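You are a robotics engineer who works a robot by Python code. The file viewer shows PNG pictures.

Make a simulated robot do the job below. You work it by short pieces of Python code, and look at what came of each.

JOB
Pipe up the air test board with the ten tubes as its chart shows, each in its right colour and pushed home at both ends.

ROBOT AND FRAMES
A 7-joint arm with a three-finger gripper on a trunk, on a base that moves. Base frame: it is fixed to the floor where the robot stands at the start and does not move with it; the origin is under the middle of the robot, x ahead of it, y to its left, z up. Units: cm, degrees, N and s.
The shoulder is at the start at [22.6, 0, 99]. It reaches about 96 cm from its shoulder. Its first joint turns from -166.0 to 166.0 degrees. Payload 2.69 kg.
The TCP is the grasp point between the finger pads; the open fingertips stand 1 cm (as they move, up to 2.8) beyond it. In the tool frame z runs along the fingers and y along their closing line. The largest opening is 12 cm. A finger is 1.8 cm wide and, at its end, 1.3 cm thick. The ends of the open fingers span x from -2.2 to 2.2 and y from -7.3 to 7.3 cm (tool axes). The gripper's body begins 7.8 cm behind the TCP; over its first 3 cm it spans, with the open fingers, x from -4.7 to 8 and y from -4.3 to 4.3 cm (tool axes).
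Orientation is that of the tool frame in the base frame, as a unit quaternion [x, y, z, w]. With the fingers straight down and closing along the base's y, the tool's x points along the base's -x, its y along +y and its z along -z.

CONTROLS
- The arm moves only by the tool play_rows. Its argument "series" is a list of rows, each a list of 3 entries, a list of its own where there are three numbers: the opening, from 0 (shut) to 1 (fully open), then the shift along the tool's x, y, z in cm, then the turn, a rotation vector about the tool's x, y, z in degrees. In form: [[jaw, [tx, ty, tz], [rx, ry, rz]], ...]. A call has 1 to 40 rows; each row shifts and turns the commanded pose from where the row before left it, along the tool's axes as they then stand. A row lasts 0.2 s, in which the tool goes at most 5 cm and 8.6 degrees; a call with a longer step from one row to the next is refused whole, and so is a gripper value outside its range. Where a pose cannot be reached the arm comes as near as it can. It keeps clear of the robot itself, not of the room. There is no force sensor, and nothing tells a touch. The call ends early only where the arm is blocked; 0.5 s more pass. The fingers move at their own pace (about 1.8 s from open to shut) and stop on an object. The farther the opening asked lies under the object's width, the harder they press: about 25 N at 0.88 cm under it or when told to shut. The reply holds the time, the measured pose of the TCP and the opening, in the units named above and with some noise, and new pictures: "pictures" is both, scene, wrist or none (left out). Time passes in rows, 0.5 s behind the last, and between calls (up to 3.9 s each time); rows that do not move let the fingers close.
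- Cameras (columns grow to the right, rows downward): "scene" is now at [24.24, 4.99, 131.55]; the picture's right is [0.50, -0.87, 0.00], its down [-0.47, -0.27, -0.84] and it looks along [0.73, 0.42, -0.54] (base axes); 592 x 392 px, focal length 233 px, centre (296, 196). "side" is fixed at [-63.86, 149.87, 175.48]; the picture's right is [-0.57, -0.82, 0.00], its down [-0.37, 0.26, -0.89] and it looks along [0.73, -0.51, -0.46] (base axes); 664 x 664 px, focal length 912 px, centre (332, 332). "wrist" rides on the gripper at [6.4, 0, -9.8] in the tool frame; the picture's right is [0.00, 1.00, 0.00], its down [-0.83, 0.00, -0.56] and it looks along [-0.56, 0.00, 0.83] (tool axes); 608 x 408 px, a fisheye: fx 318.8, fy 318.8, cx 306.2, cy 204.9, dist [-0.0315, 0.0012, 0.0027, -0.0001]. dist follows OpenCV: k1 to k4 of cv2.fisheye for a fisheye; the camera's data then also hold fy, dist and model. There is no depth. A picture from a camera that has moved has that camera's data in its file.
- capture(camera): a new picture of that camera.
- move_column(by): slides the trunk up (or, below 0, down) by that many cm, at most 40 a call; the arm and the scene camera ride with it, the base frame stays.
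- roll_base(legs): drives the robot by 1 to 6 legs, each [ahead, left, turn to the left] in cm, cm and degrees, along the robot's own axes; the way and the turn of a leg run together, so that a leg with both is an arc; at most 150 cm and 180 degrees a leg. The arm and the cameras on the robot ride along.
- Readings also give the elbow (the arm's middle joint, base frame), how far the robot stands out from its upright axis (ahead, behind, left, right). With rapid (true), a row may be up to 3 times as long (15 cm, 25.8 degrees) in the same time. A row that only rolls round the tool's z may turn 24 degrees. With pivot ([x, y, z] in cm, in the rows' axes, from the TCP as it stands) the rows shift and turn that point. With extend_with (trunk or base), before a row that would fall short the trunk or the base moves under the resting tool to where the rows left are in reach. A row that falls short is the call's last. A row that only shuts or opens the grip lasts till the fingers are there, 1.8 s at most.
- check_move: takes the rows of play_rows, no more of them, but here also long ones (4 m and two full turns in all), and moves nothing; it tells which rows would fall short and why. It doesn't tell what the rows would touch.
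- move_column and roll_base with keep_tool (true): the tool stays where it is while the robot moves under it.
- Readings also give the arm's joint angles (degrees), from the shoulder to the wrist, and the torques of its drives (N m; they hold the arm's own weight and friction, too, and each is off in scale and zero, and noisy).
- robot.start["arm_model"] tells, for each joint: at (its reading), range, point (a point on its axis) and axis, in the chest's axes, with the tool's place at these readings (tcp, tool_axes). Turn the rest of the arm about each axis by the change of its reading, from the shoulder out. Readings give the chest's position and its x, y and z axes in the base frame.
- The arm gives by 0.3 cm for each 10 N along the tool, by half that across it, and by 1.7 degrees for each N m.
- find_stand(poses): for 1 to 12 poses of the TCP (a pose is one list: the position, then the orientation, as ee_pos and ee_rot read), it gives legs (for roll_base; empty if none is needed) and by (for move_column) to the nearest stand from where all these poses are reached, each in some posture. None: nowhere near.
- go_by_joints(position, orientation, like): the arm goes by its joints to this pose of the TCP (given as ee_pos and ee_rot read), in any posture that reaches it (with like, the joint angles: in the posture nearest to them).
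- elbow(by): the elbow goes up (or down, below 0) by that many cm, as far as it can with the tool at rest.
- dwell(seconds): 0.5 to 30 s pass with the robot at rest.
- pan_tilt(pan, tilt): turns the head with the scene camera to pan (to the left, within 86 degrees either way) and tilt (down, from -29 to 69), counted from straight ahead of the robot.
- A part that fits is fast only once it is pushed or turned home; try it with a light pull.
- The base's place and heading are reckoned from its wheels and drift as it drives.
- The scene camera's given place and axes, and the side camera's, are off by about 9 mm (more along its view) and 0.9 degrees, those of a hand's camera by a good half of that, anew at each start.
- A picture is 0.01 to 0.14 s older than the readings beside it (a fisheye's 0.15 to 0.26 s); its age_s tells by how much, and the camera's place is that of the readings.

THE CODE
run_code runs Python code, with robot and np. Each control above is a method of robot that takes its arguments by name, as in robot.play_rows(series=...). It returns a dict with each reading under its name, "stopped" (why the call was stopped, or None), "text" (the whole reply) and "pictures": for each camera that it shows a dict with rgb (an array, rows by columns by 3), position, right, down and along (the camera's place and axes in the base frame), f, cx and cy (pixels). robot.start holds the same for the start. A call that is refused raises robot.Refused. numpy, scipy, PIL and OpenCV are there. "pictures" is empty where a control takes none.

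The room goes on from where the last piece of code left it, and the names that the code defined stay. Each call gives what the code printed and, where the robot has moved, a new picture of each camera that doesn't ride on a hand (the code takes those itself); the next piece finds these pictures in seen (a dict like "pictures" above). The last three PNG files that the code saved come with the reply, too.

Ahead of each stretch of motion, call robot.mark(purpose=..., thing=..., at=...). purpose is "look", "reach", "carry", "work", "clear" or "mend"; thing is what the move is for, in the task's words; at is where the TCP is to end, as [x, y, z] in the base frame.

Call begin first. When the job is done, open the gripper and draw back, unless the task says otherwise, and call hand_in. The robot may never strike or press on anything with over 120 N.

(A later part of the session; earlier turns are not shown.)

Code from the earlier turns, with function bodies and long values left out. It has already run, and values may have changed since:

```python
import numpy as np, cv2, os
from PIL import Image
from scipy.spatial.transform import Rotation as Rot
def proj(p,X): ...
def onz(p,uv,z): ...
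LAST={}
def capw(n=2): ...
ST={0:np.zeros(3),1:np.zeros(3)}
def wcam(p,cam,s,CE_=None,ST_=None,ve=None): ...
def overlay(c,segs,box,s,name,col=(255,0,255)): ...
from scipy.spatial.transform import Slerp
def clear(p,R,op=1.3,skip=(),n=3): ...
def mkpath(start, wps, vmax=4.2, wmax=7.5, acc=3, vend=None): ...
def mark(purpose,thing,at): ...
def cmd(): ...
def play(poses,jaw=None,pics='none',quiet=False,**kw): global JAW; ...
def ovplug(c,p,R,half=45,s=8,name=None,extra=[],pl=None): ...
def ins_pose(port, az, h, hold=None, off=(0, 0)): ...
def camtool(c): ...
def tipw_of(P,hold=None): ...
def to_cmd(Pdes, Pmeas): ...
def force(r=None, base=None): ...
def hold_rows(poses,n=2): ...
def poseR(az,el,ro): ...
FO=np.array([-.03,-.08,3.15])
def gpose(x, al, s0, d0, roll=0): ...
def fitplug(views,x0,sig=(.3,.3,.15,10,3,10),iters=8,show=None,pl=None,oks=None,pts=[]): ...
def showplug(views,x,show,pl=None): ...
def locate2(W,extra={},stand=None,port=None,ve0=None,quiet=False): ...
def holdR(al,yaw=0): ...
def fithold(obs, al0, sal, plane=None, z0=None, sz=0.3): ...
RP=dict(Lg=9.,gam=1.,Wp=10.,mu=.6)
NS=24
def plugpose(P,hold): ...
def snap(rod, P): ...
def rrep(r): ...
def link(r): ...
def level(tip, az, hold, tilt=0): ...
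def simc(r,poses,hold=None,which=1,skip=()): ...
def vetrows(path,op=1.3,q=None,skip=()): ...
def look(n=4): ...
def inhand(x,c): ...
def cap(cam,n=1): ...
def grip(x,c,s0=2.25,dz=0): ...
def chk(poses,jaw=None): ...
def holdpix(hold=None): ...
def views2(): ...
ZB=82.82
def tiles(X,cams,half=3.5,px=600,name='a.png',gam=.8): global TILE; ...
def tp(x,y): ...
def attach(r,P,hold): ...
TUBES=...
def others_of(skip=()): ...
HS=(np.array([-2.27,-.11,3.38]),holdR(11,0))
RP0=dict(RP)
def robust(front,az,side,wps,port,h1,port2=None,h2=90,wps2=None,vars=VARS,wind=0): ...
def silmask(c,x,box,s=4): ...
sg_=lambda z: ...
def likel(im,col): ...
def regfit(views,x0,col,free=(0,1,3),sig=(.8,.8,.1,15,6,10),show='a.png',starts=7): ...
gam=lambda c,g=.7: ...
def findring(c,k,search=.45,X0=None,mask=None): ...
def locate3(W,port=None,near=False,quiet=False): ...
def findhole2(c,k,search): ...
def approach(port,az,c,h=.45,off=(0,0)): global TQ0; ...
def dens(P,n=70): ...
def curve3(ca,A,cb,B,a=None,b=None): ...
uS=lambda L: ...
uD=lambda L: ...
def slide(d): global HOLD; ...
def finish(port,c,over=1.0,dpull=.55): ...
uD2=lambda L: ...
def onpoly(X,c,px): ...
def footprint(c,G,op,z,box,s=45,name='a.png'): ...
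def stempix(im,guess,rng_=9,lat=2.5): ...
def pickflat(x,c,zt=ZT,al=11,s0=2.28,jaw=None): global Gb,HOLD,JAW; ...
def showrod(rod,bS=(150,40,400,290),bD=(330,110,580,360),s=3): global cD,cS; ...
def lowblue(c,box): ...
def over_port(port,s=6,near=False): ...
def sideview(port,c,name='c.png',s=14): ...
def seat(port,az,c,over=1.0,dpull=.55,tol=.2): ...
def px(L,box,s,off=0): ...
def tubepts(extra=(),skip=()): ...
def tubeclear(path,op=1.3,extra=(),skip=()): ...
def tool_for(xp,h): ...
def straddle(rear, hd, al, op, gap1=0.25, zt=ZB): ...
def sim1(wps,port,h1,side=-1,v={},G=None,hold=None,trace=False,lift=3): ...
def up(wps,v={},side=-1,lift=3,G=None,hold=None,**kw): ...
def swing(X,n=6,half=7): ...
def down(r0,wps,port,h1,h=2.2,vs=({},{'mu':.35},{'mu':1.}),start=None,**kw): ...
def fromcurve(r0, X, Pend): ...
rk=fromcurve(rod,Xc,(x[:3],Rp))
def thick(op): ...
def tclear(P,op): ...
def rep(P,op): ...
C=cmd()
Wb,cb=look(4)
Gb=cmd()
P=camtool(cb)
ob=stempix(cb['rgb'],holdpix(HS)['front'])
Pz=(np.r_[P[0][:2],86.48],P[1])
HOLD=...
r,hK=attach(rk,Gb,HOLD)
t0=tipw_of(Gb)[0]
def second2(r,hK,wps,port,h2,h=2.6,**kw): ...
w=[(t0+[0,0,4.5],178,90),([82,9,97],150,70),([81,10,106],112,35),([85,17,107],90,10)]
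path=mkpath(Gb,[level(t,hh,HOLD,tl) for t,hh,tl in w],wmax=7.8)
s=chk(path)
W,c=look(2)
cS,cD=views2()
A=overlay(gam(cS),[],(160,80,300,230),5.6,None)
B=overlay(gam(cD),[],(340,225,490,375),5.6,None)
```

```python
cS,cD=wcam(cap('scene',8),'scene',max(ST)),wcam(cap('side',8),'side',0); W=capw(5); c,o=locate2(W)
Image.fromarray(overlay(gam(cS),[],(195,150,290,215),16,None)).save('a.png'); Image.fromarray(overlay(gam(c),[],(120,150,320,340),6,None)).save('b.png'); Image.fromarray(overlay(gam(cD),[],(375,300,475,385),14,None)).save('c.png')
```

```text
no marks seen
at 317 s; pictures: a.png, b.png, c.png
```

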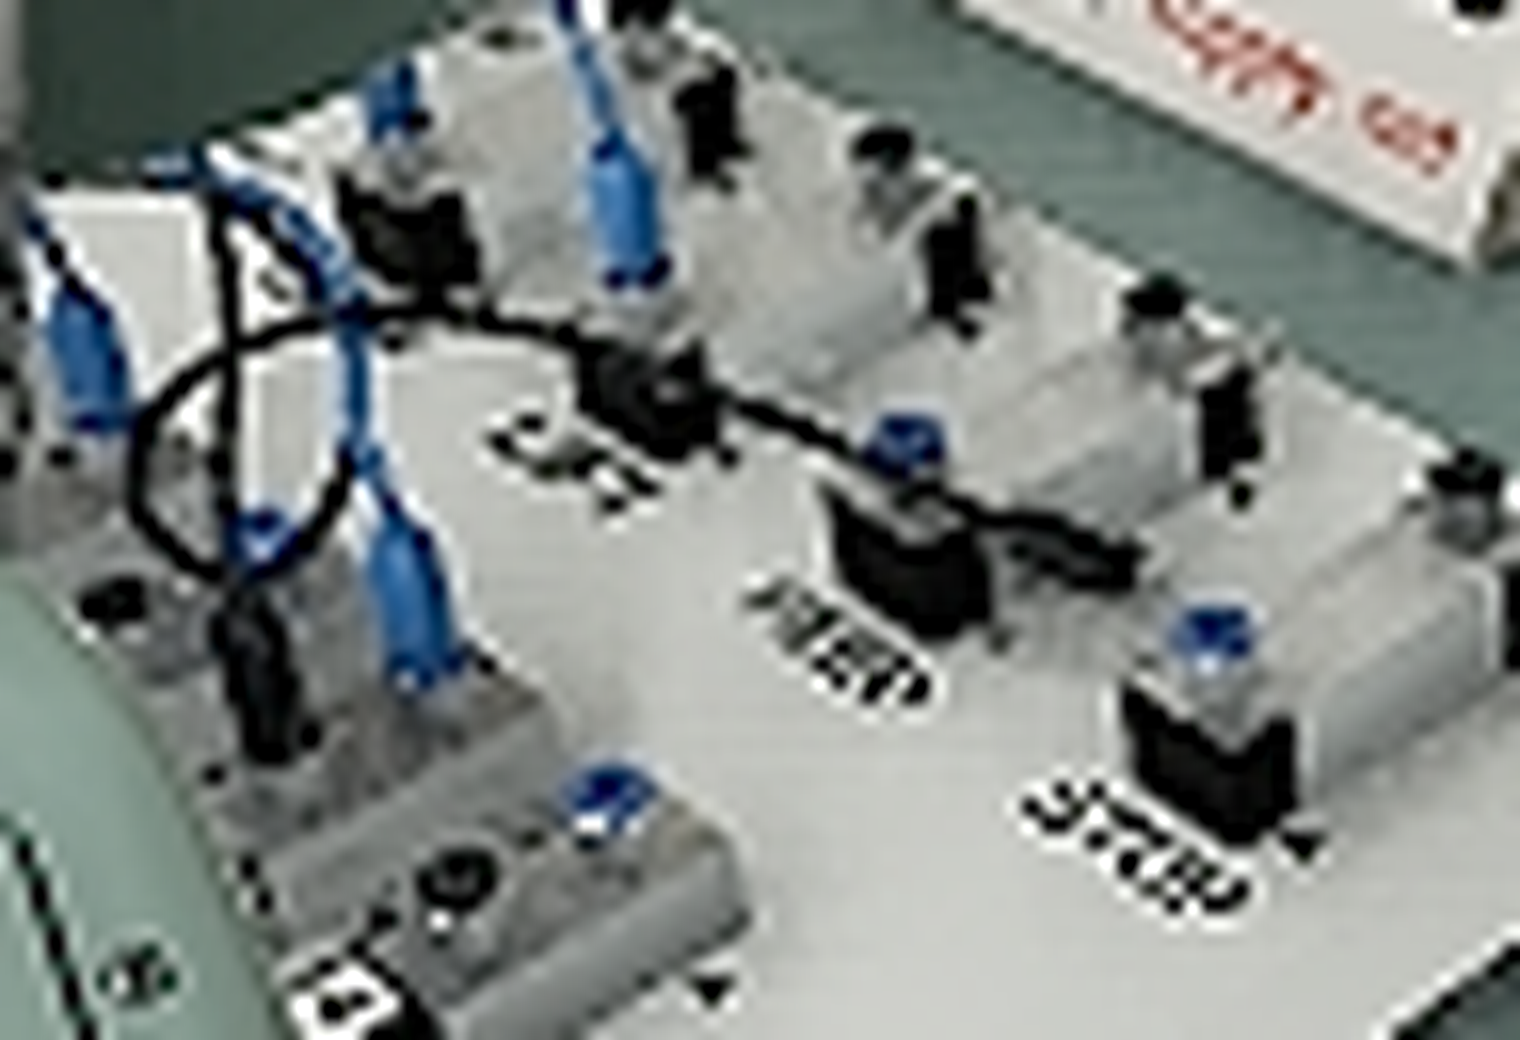

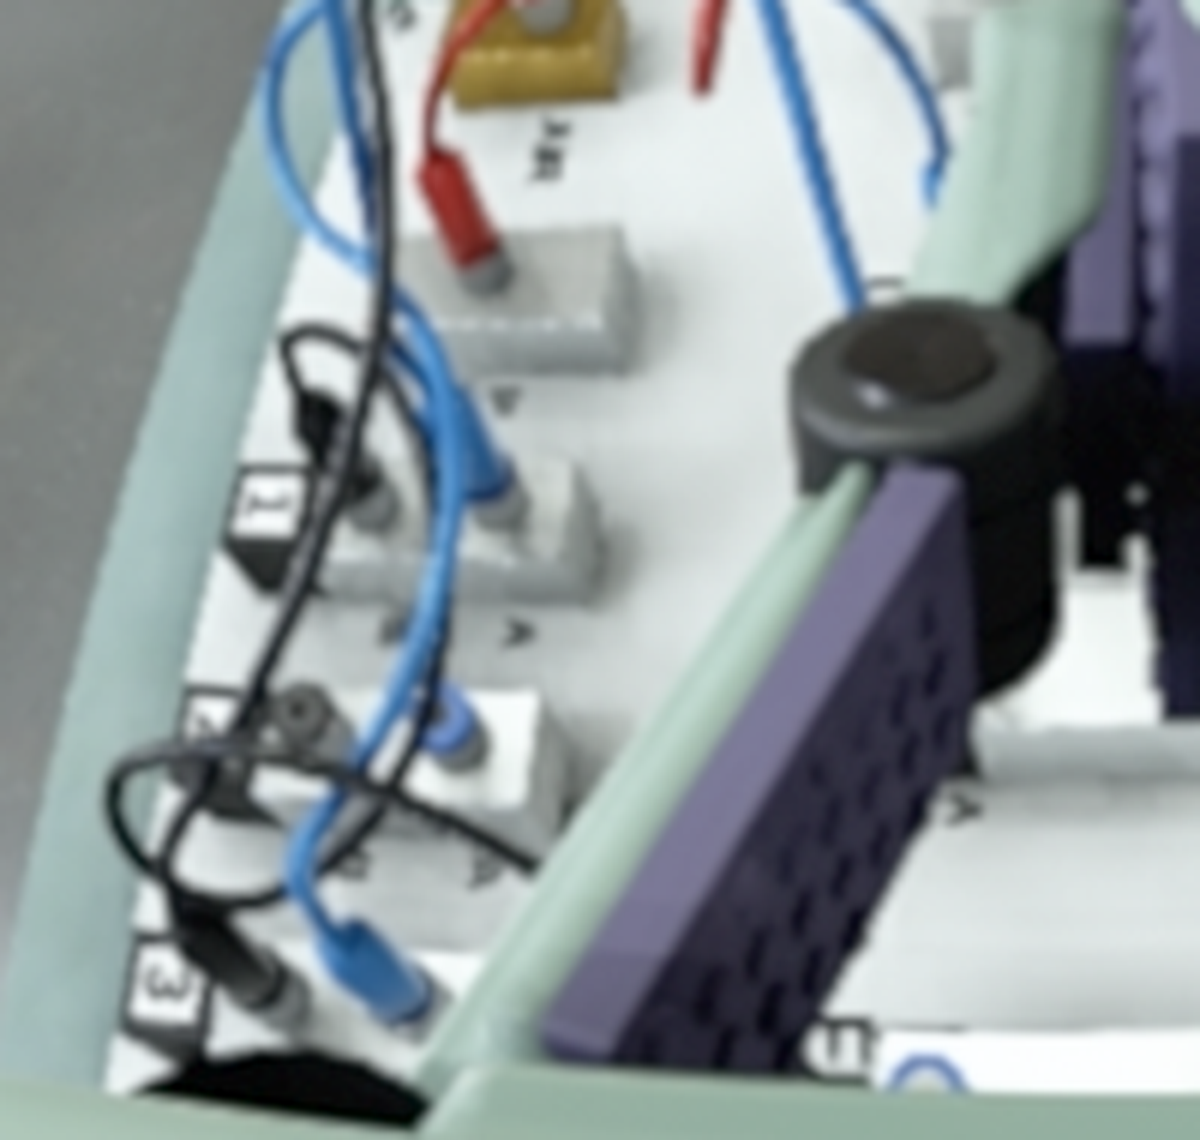

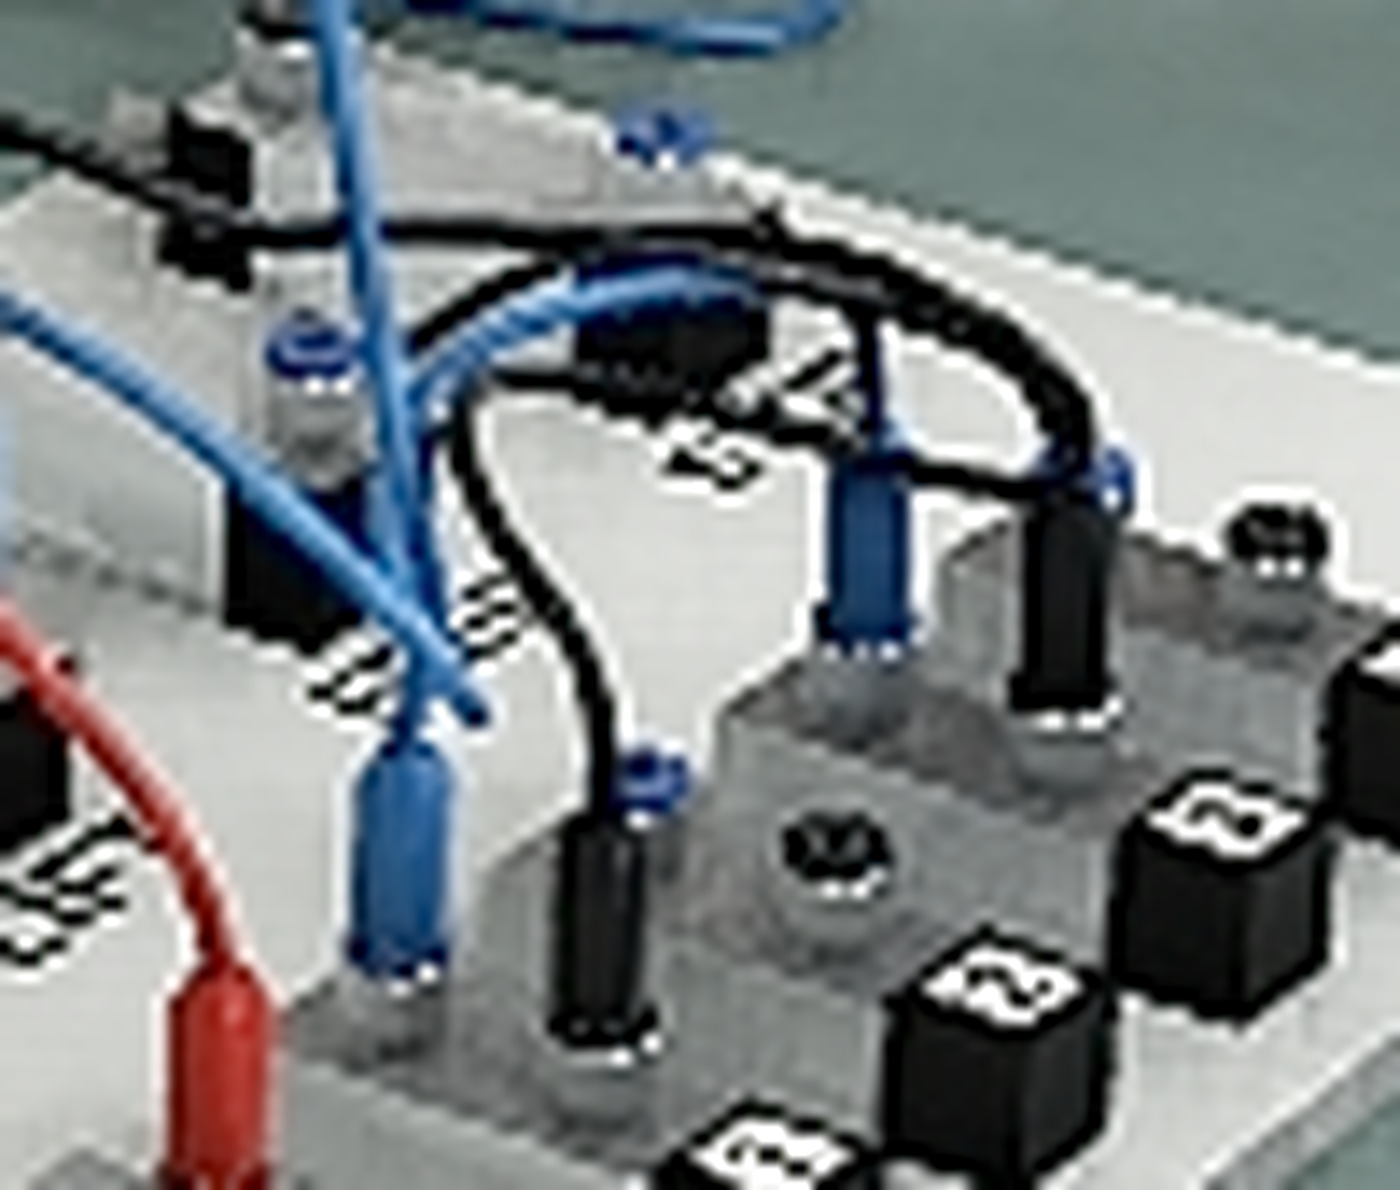

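```python
for p in[(905,490),(1005,520),(1135,572)]: print([np.round(onz(cS,px([p],(195,150),16)[0],z),1).tolist() for z in(83.6,84.4,85.2,86.0,86.5)])
for z,az,el in[(83.9,-30,32),(84.6,-32,22)]:
    f=onz(cS,px([(1135,572)],(195,150),16)[0],z); x=regfit([cS],np.r_[f,az,el,0],'black',free=(0,1,3),sig=(.3,.3,.1,10,6,10),show=None); print(' rear',x[:3]-poseR(*x[3:])[:,0]*2.85)
    print([(roll,tclear(gpose(x,11,2.3,.45,roll),2.0),clear(*gpose(x,11,2.3,.45,roll),op=2.0,skip=('cylF','FA'),n=1)[0]) for roll in(30,45,60)])
showplug([cS,cD],x,'a.png')
```

```text
[[81.9, 18.0, 83.6], [81.3, 17.1, 84.4], [80.7, 16.2, 85.2], [80.1, 15.2, 86.0], [79.7, 14.6, 86.5]]
[[82.7, 15.4, 83.6], [82.1, 14.6, 84.4], [81.5, 13.7, 85.2], [80.9, 12.8, 86.0], [80.5, 12.2, 86.5]]
[[83.5, 11.8, 83.6], [82.8, 11.0, 84.4], [82.2, 10.2, 85.2], [81.5, 9.3, 86.0], [81.1, 8.8, 86.5]]
region fit [ 83.1   11.64  83.9  -32.53  32.     0.  ] score 10.8
 rear [81.06 12.94 85.41]
[(30, (-0.31, 'F'), (0.69, 'single', 'board')), (45, (-0.12, 'FA'), (0.34, 'single', 'board')), (60, (0.07, 'FA'), (0.1, 'single', 'board'))]
region fit [ 82.69  10.92  84.6  -38.62  22.     0.  ] score 10.2
 rear [80.63 12.57 85.67]
[(30, (-0.12, 'FA'), (1.07, 'single', 'board')), (45, (-0.05, 'FA'), (0.69, 'single', 'board')), (60, (0.09, 'FA'), (0.42, 'single', 'board'))]
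at 317 s; pictures: a.png
```

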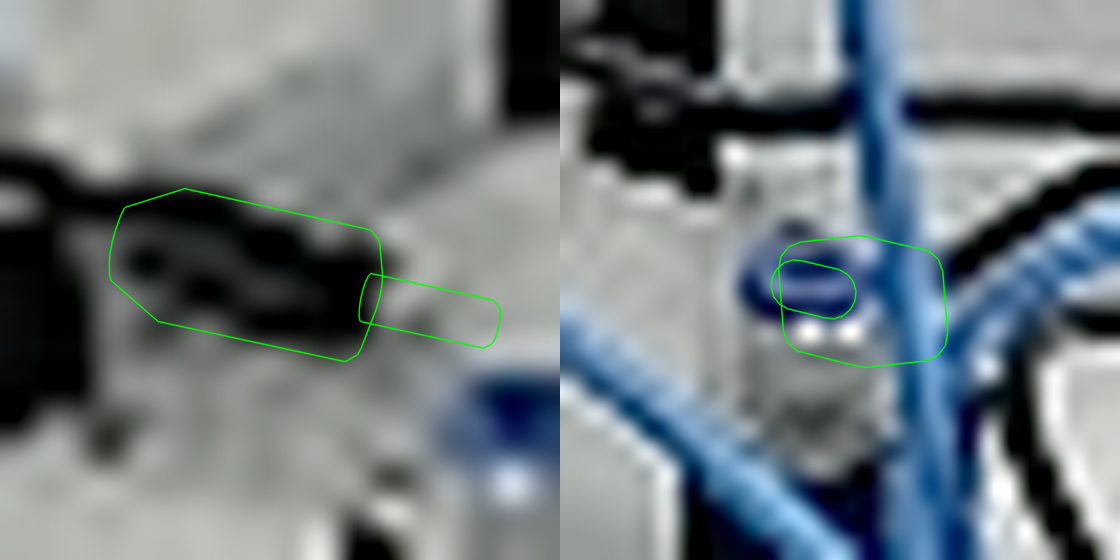

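```python
x=np.array([82.9,11.3,84.2,-35,27,0]); G=gpose(x,11,2.3,.45,45); pre=(G[0]-G[1][:,2]*6.5,G[1]); C=cmd(); print(pre[0]+pre[1]@FO,pre[1][:,2])
path=mkpath(C,[(pre[0]*.6+C[0]*.4+[0,-3,0],Slerp([0,1],Rot.from_matrix([C[1],pre[1]]))(.6).as_matrix()),pre],wmax=7.8); vetrows(path,2.3); tubeclear(path,2.3); s=chk(path); print(s)
if s.startswith('every'):
    mark('mend','free end of the black tube from 1B',G[0]); play(hold_rows(path),.19)
    W,c=look(4); c,o=locate2(W); cS,cD=wcam(cap('scene',5),'scene',max(ST)),wcam(cap('side',5),'side',0); Image.fromarray(W['rgb']).save('b.png'); tiles(np.array([82,12,85.]),[c,cS],half=3.5,px=800,name='a.png')
```

```text
[79.47  8.58 89.54] [ 0.28  0.65 -0.71]
  end q [ -54.   88.   82.  111.  133.   87. -137.] psi 97 min margin 9.3 max step 8 arm (17.7, 'table') err 0.02
  rows 11 hand ((1.57, 'single', 'SA'), 10) psi [70, 72, 74, 77, 80, 84, 87, 91, 94, 96, 97]
  tubes {'R1': (17.9, 2, 'single'), 'GA': (11.5, 10, 'pair'), 'GB': (13.7, 10, 'cam'), 'LA': (13.7, 9, 'pair')}
every row is in reach
t 319.5 tcp [78.55  6.59 91.79] err [-0.07  0.01 -0.03] rot err [0.1  0.12 0.26] open 2.26 
   q [-54.4, 87.1, 81.2, 111.1, 133.3, 87.5, -136.8] psi 97 cz 103.88 tq [-0.45, 16.65, -11.79, 1.0, 1.28, -0.36, -0.11]
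seen ['FA'] corr [-0.03 -0.21 -0.07  0.1  -0.01 -0.02] res 0.10
at 320 s; pictures: scene, side, b.png, a.png
```

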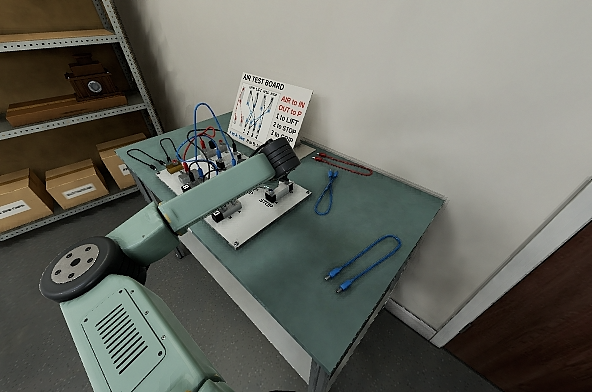

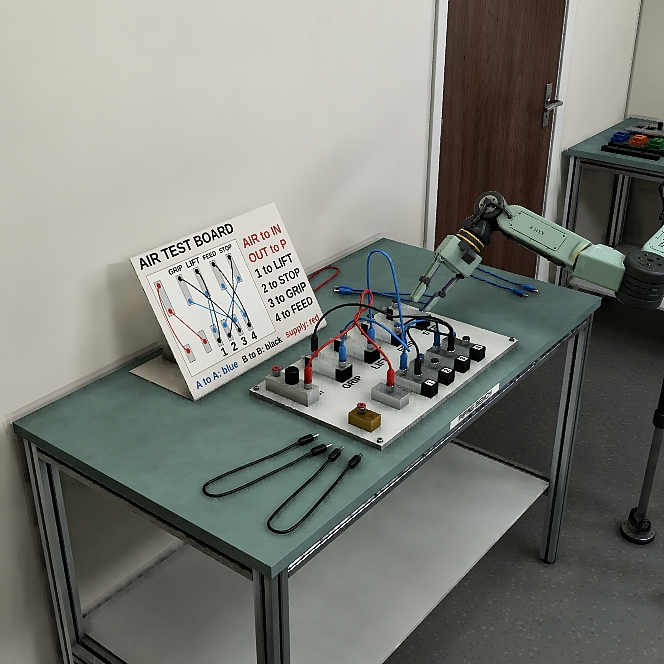

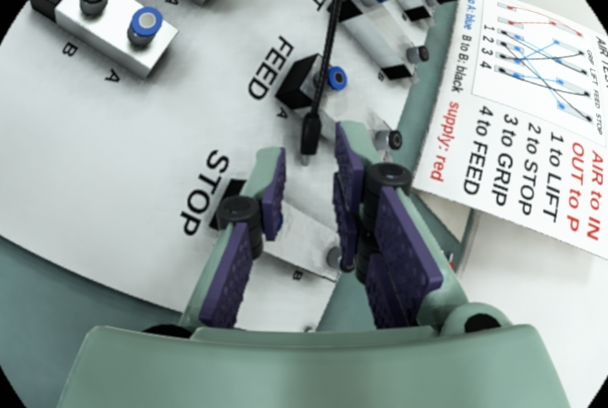

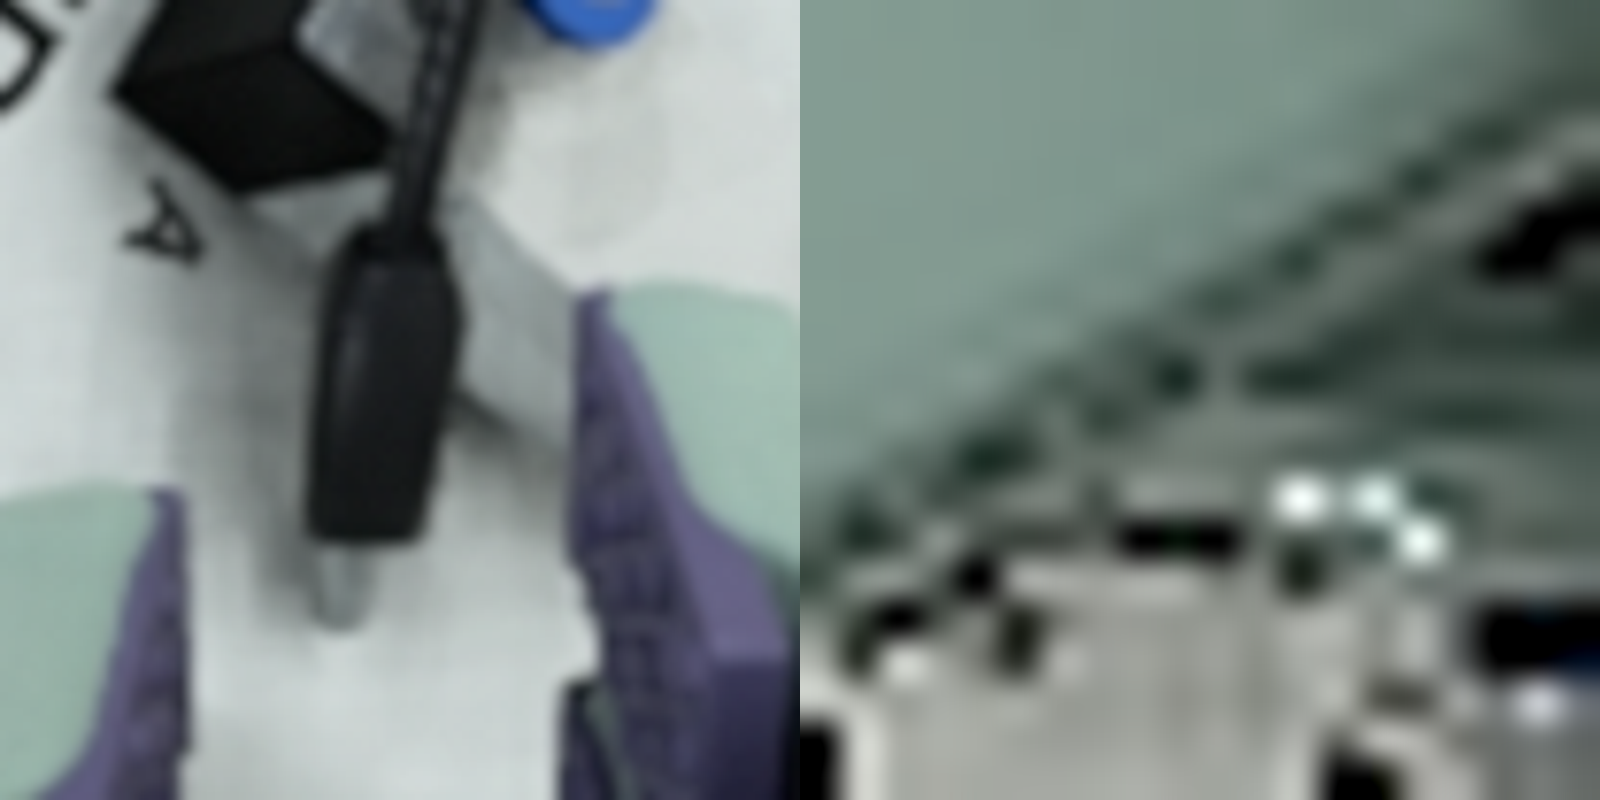

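```python
xs=np.array([83.1,11.64,83.9,-32.53,32.,0]); Rs=poseR(*xs[3:]); pts=[(cS,proj(cS,xs[:3]),0,.5),(cS,proj(cS,xs[:3]-Rs[:,0]*2.85),-2.85,.5),(c,tp(343,606)[1],1.5,1.0)]
x=fitplug([c],[83,11.4,84,-33,30,0],sig=(.4,.4,.4,8,8,10),pts=pts,show='a.png'); x[5]=0; Rp=poseR(*x[3:]); print('tip',x[:3]+Rp[:,0]*1.5,'rear',x[:3]-Rp[:,0]*2.85)
for roll in(40,50,60):
  for al in(8,11):
    G=gpose(x,al,2.3,.5,roll); G=(G[0]-G[1][:,1]*.25,G[1]); op=1.9
    print(roll,al,min(tclear((G[0]-G[1][:,2]*d,G[1]),op) for d in(0,1,2,3)),clear(*G,op=op,skip=('cylF','FA'),n=2),'low %.2f'%((thick(op)@G[1].T+G[0])[:,2].min()-ZB))
```

```text
plug [ 82.82  11.55  83.84 -30.9   38.39 -24.88] +- [0.15 0.11 0.2  2.62 1.85 5.21]
tip [83.83 10.95 82.91] rear [80.91 12.7  85.61]
40 8 (0.0, 'F') [(0.24, 'links', 'SA'), (0.46, 'single', 'board')] low 0.41
40 11 (-0.04, 'F') [(0.49, 'single', 'board'), (0.59, 'links', 'SA')] low 0.44
50 8 (0.1, 'F') [(0.26, 'single', 'board'), (0.33, 'links', 'SA')] low 0.20
50 11 (0.05, 'F') [(0.29, 'single', 'board'), (0.61, 'links', 'cylS')] low 0.23
60 8 (0.25, 'F') [(0.12, 'single', 'board'), (0.46, 'links', 'cylS')] low 0.05
60 11 (0.21, 'F') [(0.14, 'single', 'board'), (0.69, 'links', 'cylS')] low 0.07
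at 320 s; pictures: a.png
```

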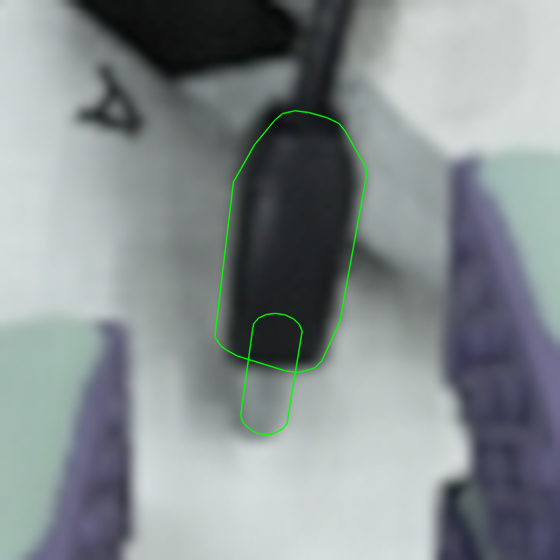

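```python
xs_=[]
for r0 in(20,35,50,65):
    xs_.append(fitplug([c],[82.9,11.5,83.95,-33,34,r0],sig=(.4,.4,.08,8,8,10),pts=pts))
Image.fromarray(np.hstack([cv2.resize(ovplug(gam(c),y[:3],poseR(*y[3:]),45,6),(420,420)) for y in xs_])).save('a.png')
```

```text
plug [ 82.75  11.54  83.92 -34.05  36.81  36.63] +- [0.06 0.06 0.08 2.56 1.9  6.24]
plug [ 82.74  11.53  83.93 -32.93  37.22  45.77] +- [0.06 0.06 0.08 2.5  1.85 4.56]
plug [ 82.74  11.51  83.94 -31.86  37.75  50.07] +- [0.06 0.06 0.08 2.61 1.85 4.14]
plug [ 82.76  11.51  83.94 -31.09  38.38  54.68] +- [0.07 0.06 0.08 2.61 1.81 5.05]
at 320 s; pictures: a.png
```

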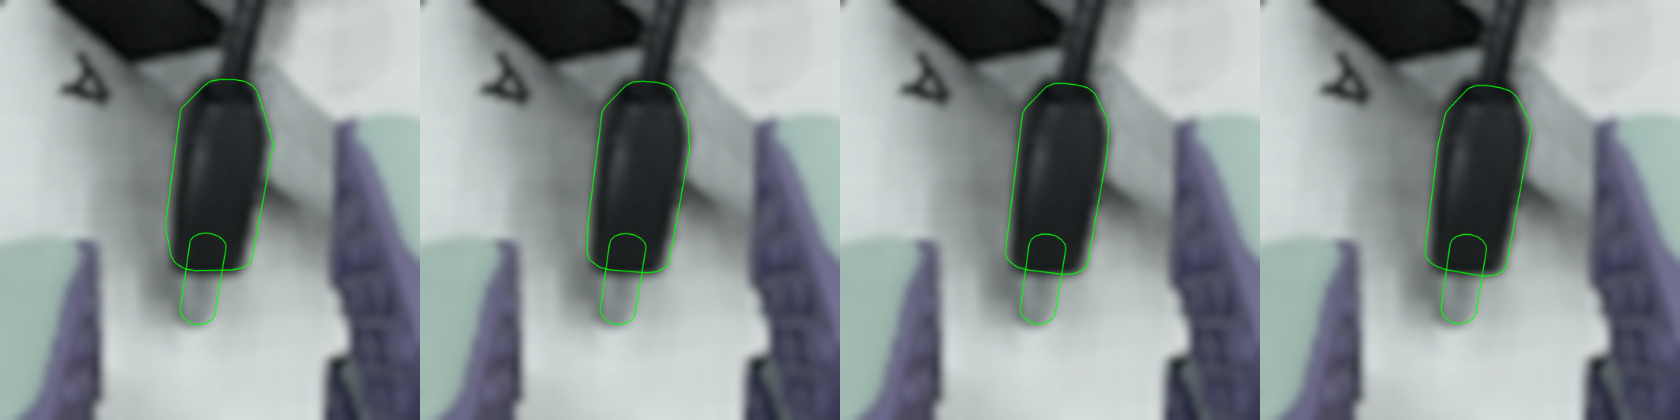

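```python
x=np.array([82.75,11.53,83.93,-33,37,45]); G=gpose(x,10,2.35,.5,53); G=(G[0]-G[1][:,1]*.15,G[1]); op=1.95
print(min(tclear((G[0]-G[1][:,2]*d,G[1]),op) for d in(0,1,2,3,4)),clear(*G,op=op,skip=('cylF','FA'),n=2))
Gc=to_cmd(G,camtool(c)); Gc=(Gc[0],G[1]); path=mkpath(cmd(),[(Gc[0]-Gc[1][:,2]*3.2,Gc[1]),Gc],vmax=2,vend=7); vetrows(path,op); TQ0=np.array(LAST['joint torques'])
mark('reach','free end of the black tube from 1B',G[0]); play(hold_rows(path),op/12); print(force(base=TQ0))
Wa,ca=look(4); ca,o=locate2(Wa); Image.fromarray(Wa['rgb']).save('b.png'); showplug([ca],x,'a.png'); inhand(x,ca)
```

```text
(0.03, 'FA') [(0.34, 'single', 'board'), (0.91, 'links', 'SA')]
  end q [ -51.   86.   92.  106.  149.   82. -137.] psi 92 min margin 15.5 max step 6 arm (12.3, 'screws') err 0.01
  rows 9 hand ((0.04, 'pair', 'FA'), 8) psi [97, 95, 93, 92, 92, 92, 92, 92, 92]
t 321.8 tcp [80.77 10.57 86.98] err [ 0.24 -0.    0.02] rot err [-0.23  0.01  0.36] open 1.98 
   q [-51.0, 86.6, 92.4, 105.7, 148.5, 81.7, -137.0] psi 91 cz 103.9 tq [-2.71, 17.75, -11.69, 0.58, 1.94, 0.11, -0.23]
[-0.2  -2.47 -1.43]
seen ['4A', 'FA'] corr [-0.06 -0.28  0.07  0.04 -0.03  0.01] res 0.07
in hand: front [-2.37  0.01  2.91] lean 9.9 yaw 0.4 s0 2.27
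at 322 s; pictures: scene, side, b.png, a.png
```

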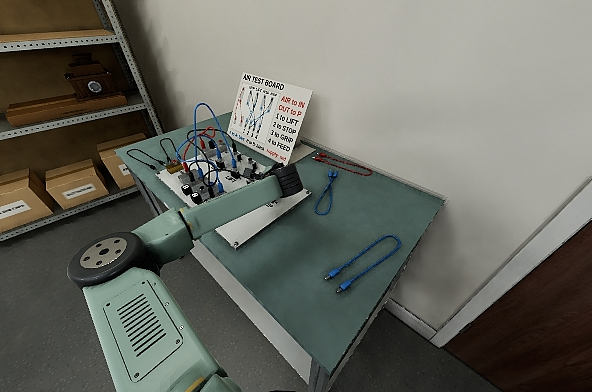

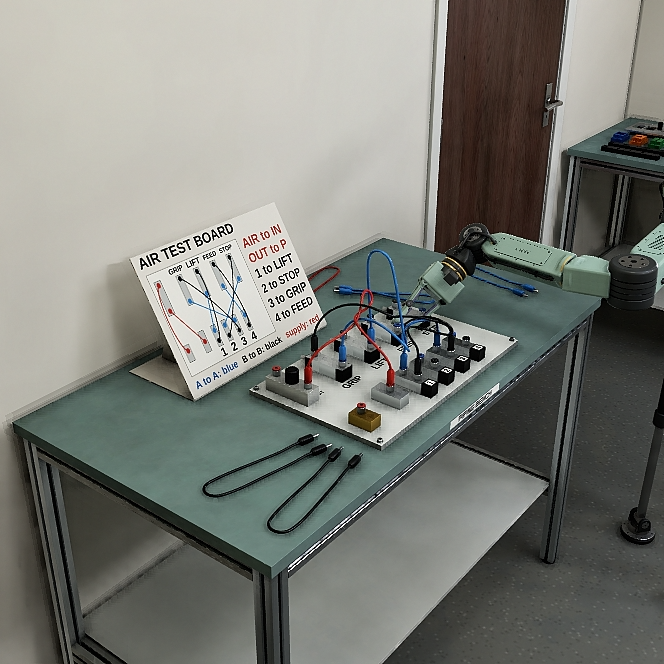

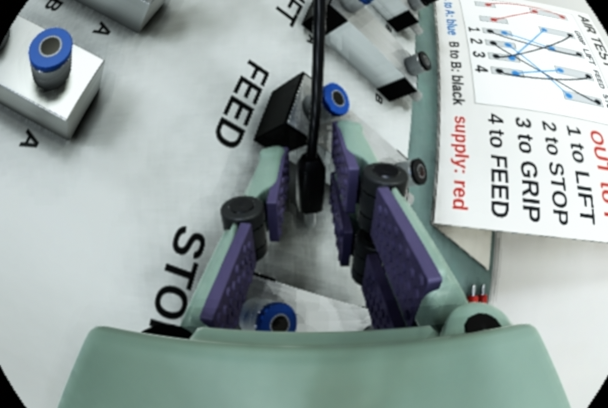

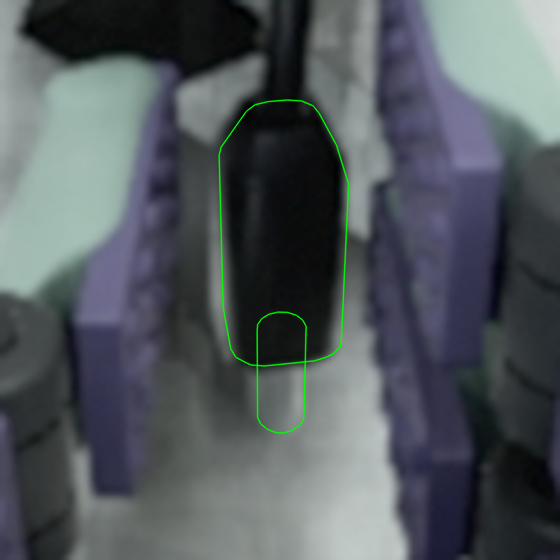

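```python
Wb,cb=grip(x,ca,2.3); Gb=cmd(); Image.fromarray(Wb['rgb']).save('b.png'); P=camtool(cb); h0=(np.array([-2.37,-.1,2.95]),holdR(10,0))
ob=stempix(cb['rgb'],holdpix(h0)['front']); print(ob,holdpix(h0)); Image.fromarray(ovplug(gam(cb),*plugpose(P,h0),55,7)).save('a.png')
```

```text
shift [0.04 0.04 0.08]
t 323.0 tcp [80.83 10.64 87.07] err [0.26 0.02 0.03] rot err [-0.34  0.16  0.42] open 1.36 
   q [-50.8, 86.7, 92.3, 105.5, 148.5, 81.6, -136.8] psi 91 cz 103.9 tq [-3.34, 17.98, -11.38, 0.11, 1.68, 0.8, -0.26]
{'front': array([306.13, 212.17]), 'tip': array([306.13, 226.17])} {'tip': array([308.38, 226.34]), 'front': array([308.63, 212.42]), 'rim': array([309.15, 162.72])}
at 323 s; pictures: scene, side, b.png, a.png
```

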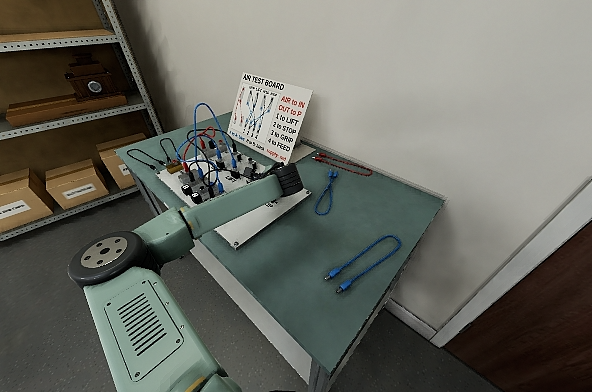

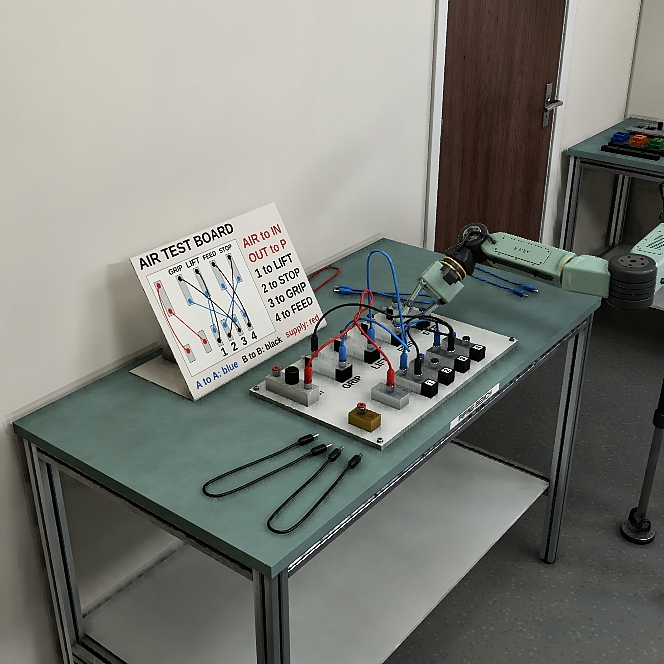

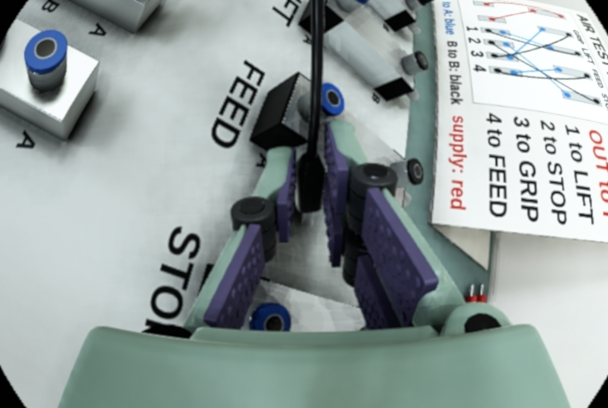

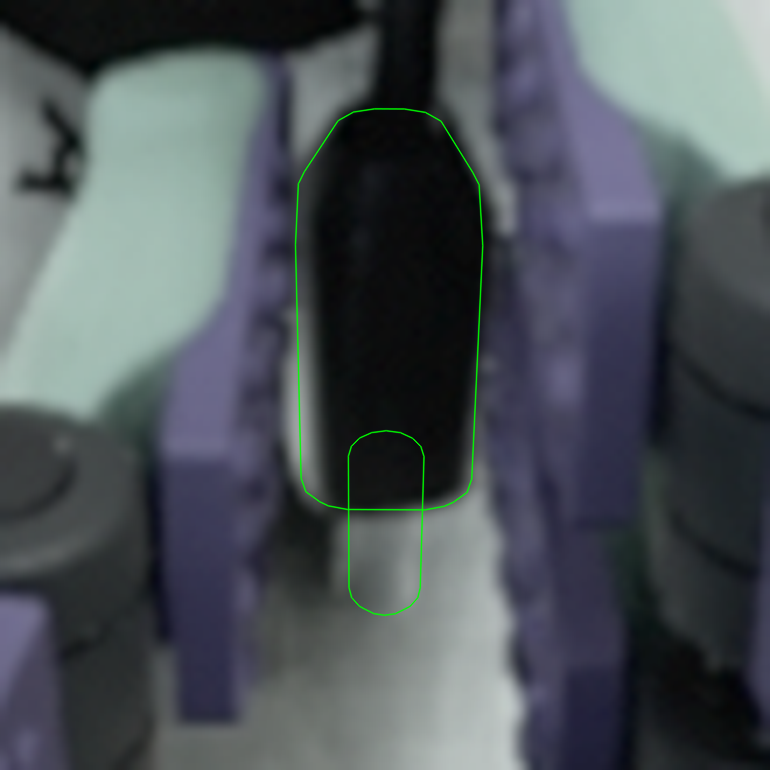

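```python
HOLD=(np.array([-2.39,-.12,2.95]),holdR(10,0))
TUBES['GA']=np.array([[80.2,34.9,87],[80,35,91],[78.5,35.5,95],[74,37,97],[69,37,95],[66,34,93],[68,31,91.5],[71,28,92],[71.5,24,93],[70.3,19,92.5],[69.3,17,90],[69.2,17,87]])
RP.update(RP0); RP['ko']=2500; r=rk.copy(); r.log=[]; Q=plugpose(Gb,HOLD); K=snap(r,Q); hK=(HOLD[0],HOLD[1]@K); r.follow([plugpose(Gb,hK)],2,settle=30,others=others_of()); print(link(r),np.round(r.pts()[:NS+1:2]).astype(int).tolist())
def carry2(r,hK,wps,port,h2,h=2.6,show=4,**kw):
    L=(Gb[0]-Gb[1][:,2]*2+[0,0,2],Gb[1]); path=mkpath(Gb,[L]+[level(t,hh,HOLD,tl) for t,hh,tl in wps]+[ins_pose(port,h2,h)],wmax=7.8,**kw); r2=r.copy(); r2.log=[]; simc(r2,path+[ins_pose(port,h2,-1.5)],hK,2)
    for i in range(3,len(r2.log),show): X=r2.log[i]; print('  ',i,'d %.0f'%np.linalg.norm(X[0]-X[NS]),np.round(X[2:NS:3]).astype(int).tolist())
    print(link(r2),rrep(r2),np.round(r2.pts()[:NS+1:3]).astype(int).tolist()); vetrows(path); tubeclear(path); return r2,path
r2,path=carry2(r,hK,[([74,5,97],95,45),([64,2,106],70,50),([68,8,113],70,40),([82,15,110],85,12),([87.3,23,98],88,0)],'LB',88); print(chk(path))
```

```text
(-223, -148) [[66, 29, 90], [67, 28, 93], [69, 25, 93], [70, 22, 91], [69, 20, 89], [66, 18, 86], [63, 17, 87], [64, 16, 90], [68, 16, 91], [71, 16, 90], [75, 15, 89], [78, 14, 88], [81, 13, 86]]
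   3 d 24 [[67, 28, 93], [70, 24, 93], [69, 19, 89], [65, 18, 86], [64, 18, 91], [68, 16, 94], [73, 14, 96], [78, 11, 94]]
   7 d 25 [[67, 28, 93], [70, 24, 94], [69, 19, 91], [66, 18, 88], [64, 20, 91], [67, 17, 95], [71, 14, 99], [74, 10, 100]]
   11 d 31 [[67, 28, 93], [69, 24, 95], [70, 19, 93], [66, 18, 90], [65, 17, 95], [65, 14, 100], [65, 11, 105], [65, 7, 109]]
   15 d 32 [[67, 29, 93], [72, 26, 94], [70, 22, 94], [66, 20, 96], [67, 19, 102], [70, 18, 106], [71, 17, 112], [73, 15, 116]]
   19 d 30 [[68, 29, 93], [71, 25, 93], [68, 21, 94], [67, 19, 98], [70, 20, 102], [75, 20, 105], [79, 20, 109], [83, 19, 112]]
   23 d 23 [[68, 29, 93], [71, 26, 94], [69, 21, 94], [66, 20, 97], [70, 22, 99], [75, 23, 99], [81, 24, 100], [86, 25, 99]]
(-263, -40) apex [68. 21. 96.] minz 93.0 E 505 tw -22 [[66, 29, 90], [68, 29, 95], [72, 26, 96], [72, 22, 94], [68, 21, 96], [72, 23, 96], [78, 24, 95], [83, 25, 93], [87, 25, 90]]
  end q [ -29.   95.  106.   71.  162.   80. -102.] psi 74 min margin 2.3 max step 9 arm (7.9, 'SA') err 0.01
  rows 26 hand ((0.43, 'pair', 'FA'), 0) psi [91, 90, 86, 89, 96, 88, 76, 74, 74]
  tubes {'R1': (9.1, 23, 'single'), 'GA': (10.5, 3, 'single'), 'GB': (9.3, 25, 'single'), 'LA': (5.3, 25, 'single')}
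every row is in reach
at 323 s; pictures: scene, side
```

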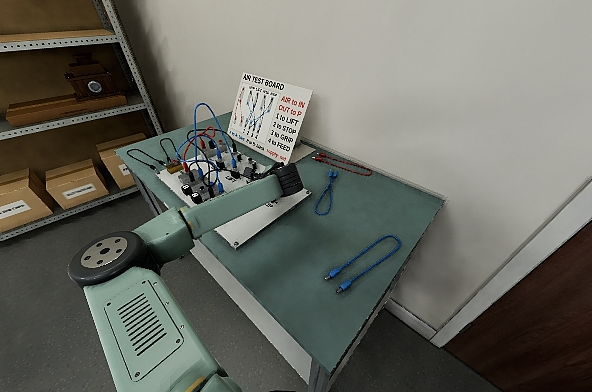

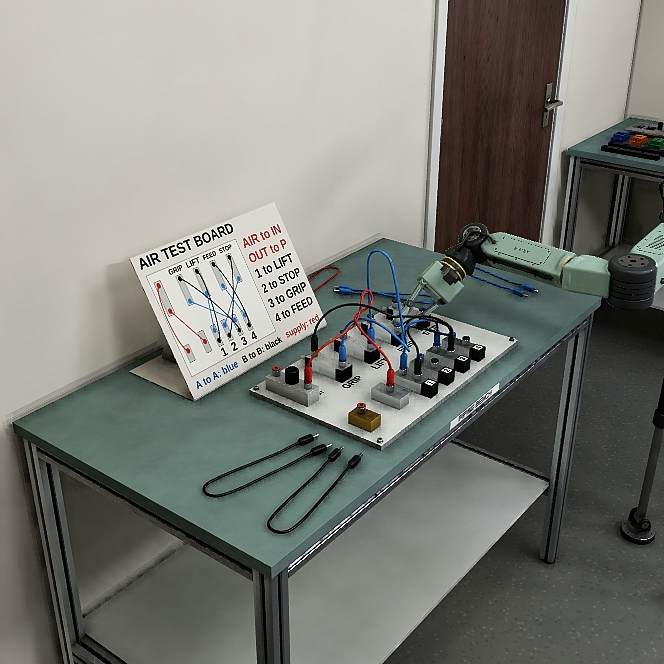

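```python
for w in ([([74,4,97],95,45),([60,-3,104],65,50),([58,4,113],50,45),([66,14,120],55,35),([82,17,112],85,12),([87.3,23,98],88,0)],
          [([74,4,97],95,45),([64,-3,108],65,55),([68,6,119],60,45),([82,15,114],85,15),([87.3,23,98],88,0)]):
    r2,path=carry2(r,hK,w,'LB',88,show=3); print(chk(path)[:100])
```

```text
3 d 24 [[67, 28, 93], [70, 24, 93], [69, 19, 89], [65, 18, 86], [64, 18, 91], [68, 16, 94], [73, 14, 96], [77, 11, 95]]
   6 d 25 [[67, 28, 93], [70, 23, 93], [69, 19, 89], [65, 18, 87], [64, 18, 91], [68, 16, 94], [71, 13, 98], [75, 10, 99]]
   9 d 29 [[67, 28, 93], [69, 24, 95], [70, 19, 94], [68, 16, 90], [66, 18, 94], [67, 15, 98], [68, 10, 101], [68, 5, 103]]
   12 d 35 [[67, 29, 93], [70, 24, 94], [67, 20, 93], [63, 17, 94], [62, 15, 99], [63, 11, 103], [62, 7, 107], [61, 3, 109]]
   15 d 36 [[66, 29, 93], [67, 26, 98], [66, 21, 101], [63, 17, 103], [61, 20, 106], [62, 18, 111], [62, 15, 116], [61, 11, 119]]
   18 d 36 [[66, 29, 93], [67, 28, 99], [68, 25, 103], [67, 21, 107], [65, 23, 111], [67, 24, 116], [68, 22, 121], [69, 18, 124]]
   21 d 35 [[67, 29, 93], [69, 28, 98], [71, 25, 103], [72, 21, 106], [69, 22, 109], [71, 23, 114], [74, 22, 119], [77, 19, 121]]
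   24 d 31 [[66, 29, 93], [69, 28, 98], [72, 25, 101], [75, 20, 102], [72, 20, 106], [75, 22, 110], [79, 22, 113], [84, 20, 114]]
   27 d 25 [[66, 29, 93], [68, 28, 98], [73, 25, 100], [75, 21, 98], [72, 21, 100], [76, 24, 103], [82, 25, 104], [87, 24, 103]]
   30 d 22 [[66, 29, 93], [68, 28, 98], [73, 25, 99], [75, 21, 97], [72, 22, 99], [77, 25, 100], [82, 26, 99], [87, 25, 96]]
(-308, 1) apex [73. 21. 96.] minz 94.6 E 479 tw 10 [[66, 29, 90], [67, 29, 95], [70, 27, 99], [74, 24, 98], [73, 21, 96], [74, 23, 98], [79, 25, 97], [84, 26, 95], [87, 25, 90]]
  end q [ -30.   94.  104.   71.  164.   80. -101.] psi 76 min margin 0.5 max step 12 arm (7.7, 'SA') err 0.02
  rows 31 hand ((0.48, 'pair', 'FA'), 0) psi [91, 89, 86, 89, 103, 112, 106, 89, 80, 78, 76]
  tubes {'R1': (9.1, 28, 'single'), 'GA': (10.8, 2, 'single'), 'GB': (9.3, 30, 'single'), 'LA': (5.3, 30, 'single')}
every row is in reach
   3 d 24 [[67, 28, 93], [70, 24, 93], [69, 19, 89], [65, 18, 87], [64, 18, 91], [68, 16, 94], [73, 14, 96], [77, 11, 95]]
   6 d 25 [[67, 28, 93], [70, 23, 93], [69, 19, 89], [65, 18, 86], [64, 18, 91], [67, 16, 94], [71, 13, 97], [75, 10, 98]]
   9 d 29 [[67, 28, 93], [70, 24, 95], [70, 19, 93], [68, 17, 90], [66, 18, 94], [67, 14, 98], [69, 10, 101], [70, 6, 104]]
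   12 d 37 [[67, 29, 93], [68, 24, 95], [67, 19, 95], [64, 15, 97], [64, 14, 102], [65, 11, 106], [66, 7, 110], [66, 3, 113]]
   15 d 39 [[66, 29, 93], [68, 26, 98], [69, 22, 102], [68, 18, 105], [66, 19, 109], [68, 17, 114], [69, 15, 119], [70, 10, 122]]
   18 d 37 [[67, 29, 93], [69, 27, 98], [71, 24, 102], [71, 19, 105], [69, 20, 109], [72, 21, 114], [74, 19, 119], [77, 15, 122]]
   21 d 34 [[66, 29, 93], [69, 28, 98], [72, 25, 102], [74, 20, 103], [72, 20, 107], [75, 21, 112], [78, 21, 116], [83, 19, 117]]
   24 d 27 [[66, 29, 93], [68, 28, 98], [73, 25, 100], [75, 21, 99], [73, 20, 102], [76, 22, 106], [81, 23, 108], [86, 22, 107]]
   27 d 23 [[66, 29, 93], [68, 28, 98], [73, 25, 99], [75, 21, 97], [72, 22, 99], [77, 25, 100], [82, 26, 100], [87, 25, 97]]
(-306, 0) apex [73. 21. 96.] minz 94.6 E 460 tw 9 [[66, 29, 90], [67, 29, 95], [70, 27, 99], [74, 24, 98], [73, 21, 96], [74, 23, 98], [79, 25, 97], [84, 26, 95], [87, 25, 90]]
  end q [ -29.   95.  106.   71.  162.   80. -102.] psi 74 min margin 2.2 max step 8 arm (7.8, 'SA') err 0.01
  rows 29 hand ((0.48, 'pair', 'FA'), 0) psi [91, 89, 86, 89, 99, 100, 87, 77, 74, 74]
  tubes {'R1': (9.1, 26, 'single'), 'GA': (10.7, 3, 'single'), 'GB': (9.3, 28, 'single'), 'LA': (5.3, 28, 'single')}
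every row is in reach
at 323 s; pictures: scene, side
```

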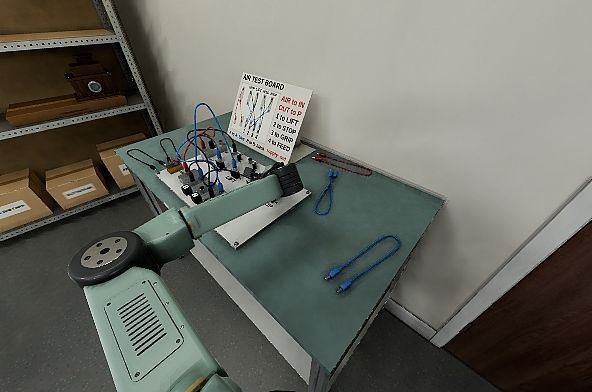

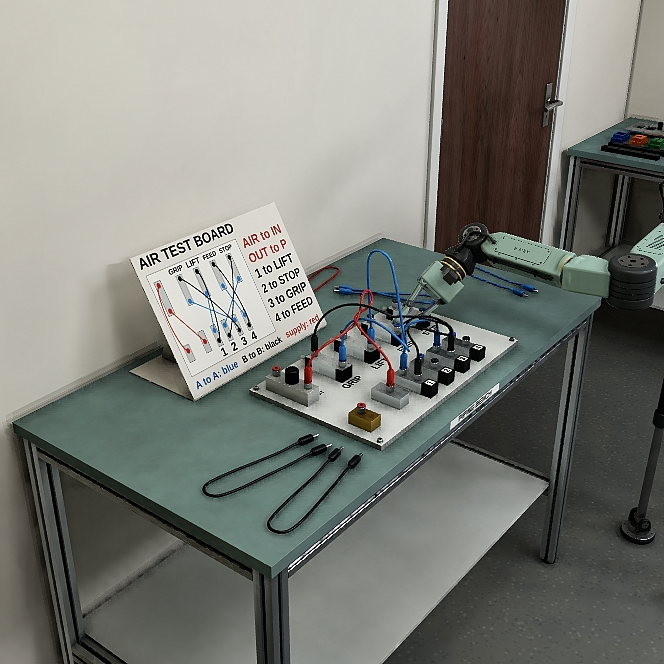

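```python
L=(Gb[0]-Gb[1][:,2]*2+[0,0,2],Gb[1]); path=mkpath(Gb,[L]+[level(t,hh,HOLD,tl) for t,hh,tl in [([74,4,97],95,45),([62,-1,103],68,50),([58.5,3,109],55,48)]],wmax=7.8,vmax=3.4,vend=6); print(chk(path))
mark('carry','second end of the black tube from 1B to LIFT B',ins_pose('LB',88,-1.5)[0]); play(hold_rows(path,1),0)
W,c=look(2); Image.fromarray(W['rgb']).save('b.png'); cS,cD=views2(); A=overlay(gam(cS),[],(140,70,290,230),5.25,None); B=overlay(gam(cD),[],(360,215,520,375),5.25,None); Image.fromarray(np.hstack([A,B])).save('a.png')
```

```text
every row is in reach
t 327.1 tcp [ 59.56   4.38 113.98] err [0.06 0.16 0.21] rot err [ 0.27 -0.01  0.02] open 1.36 
   q [-77.9, 103.6, 52.3, 106.7, 87.0, 97.6, -41.4] psi 102 cz 103.86 tq [-0.73, 14.45, -9.62, -2.65, 0.73, -0.85, -0.18]
at 327 s; pictures: scene, side, b.png, a.png
```

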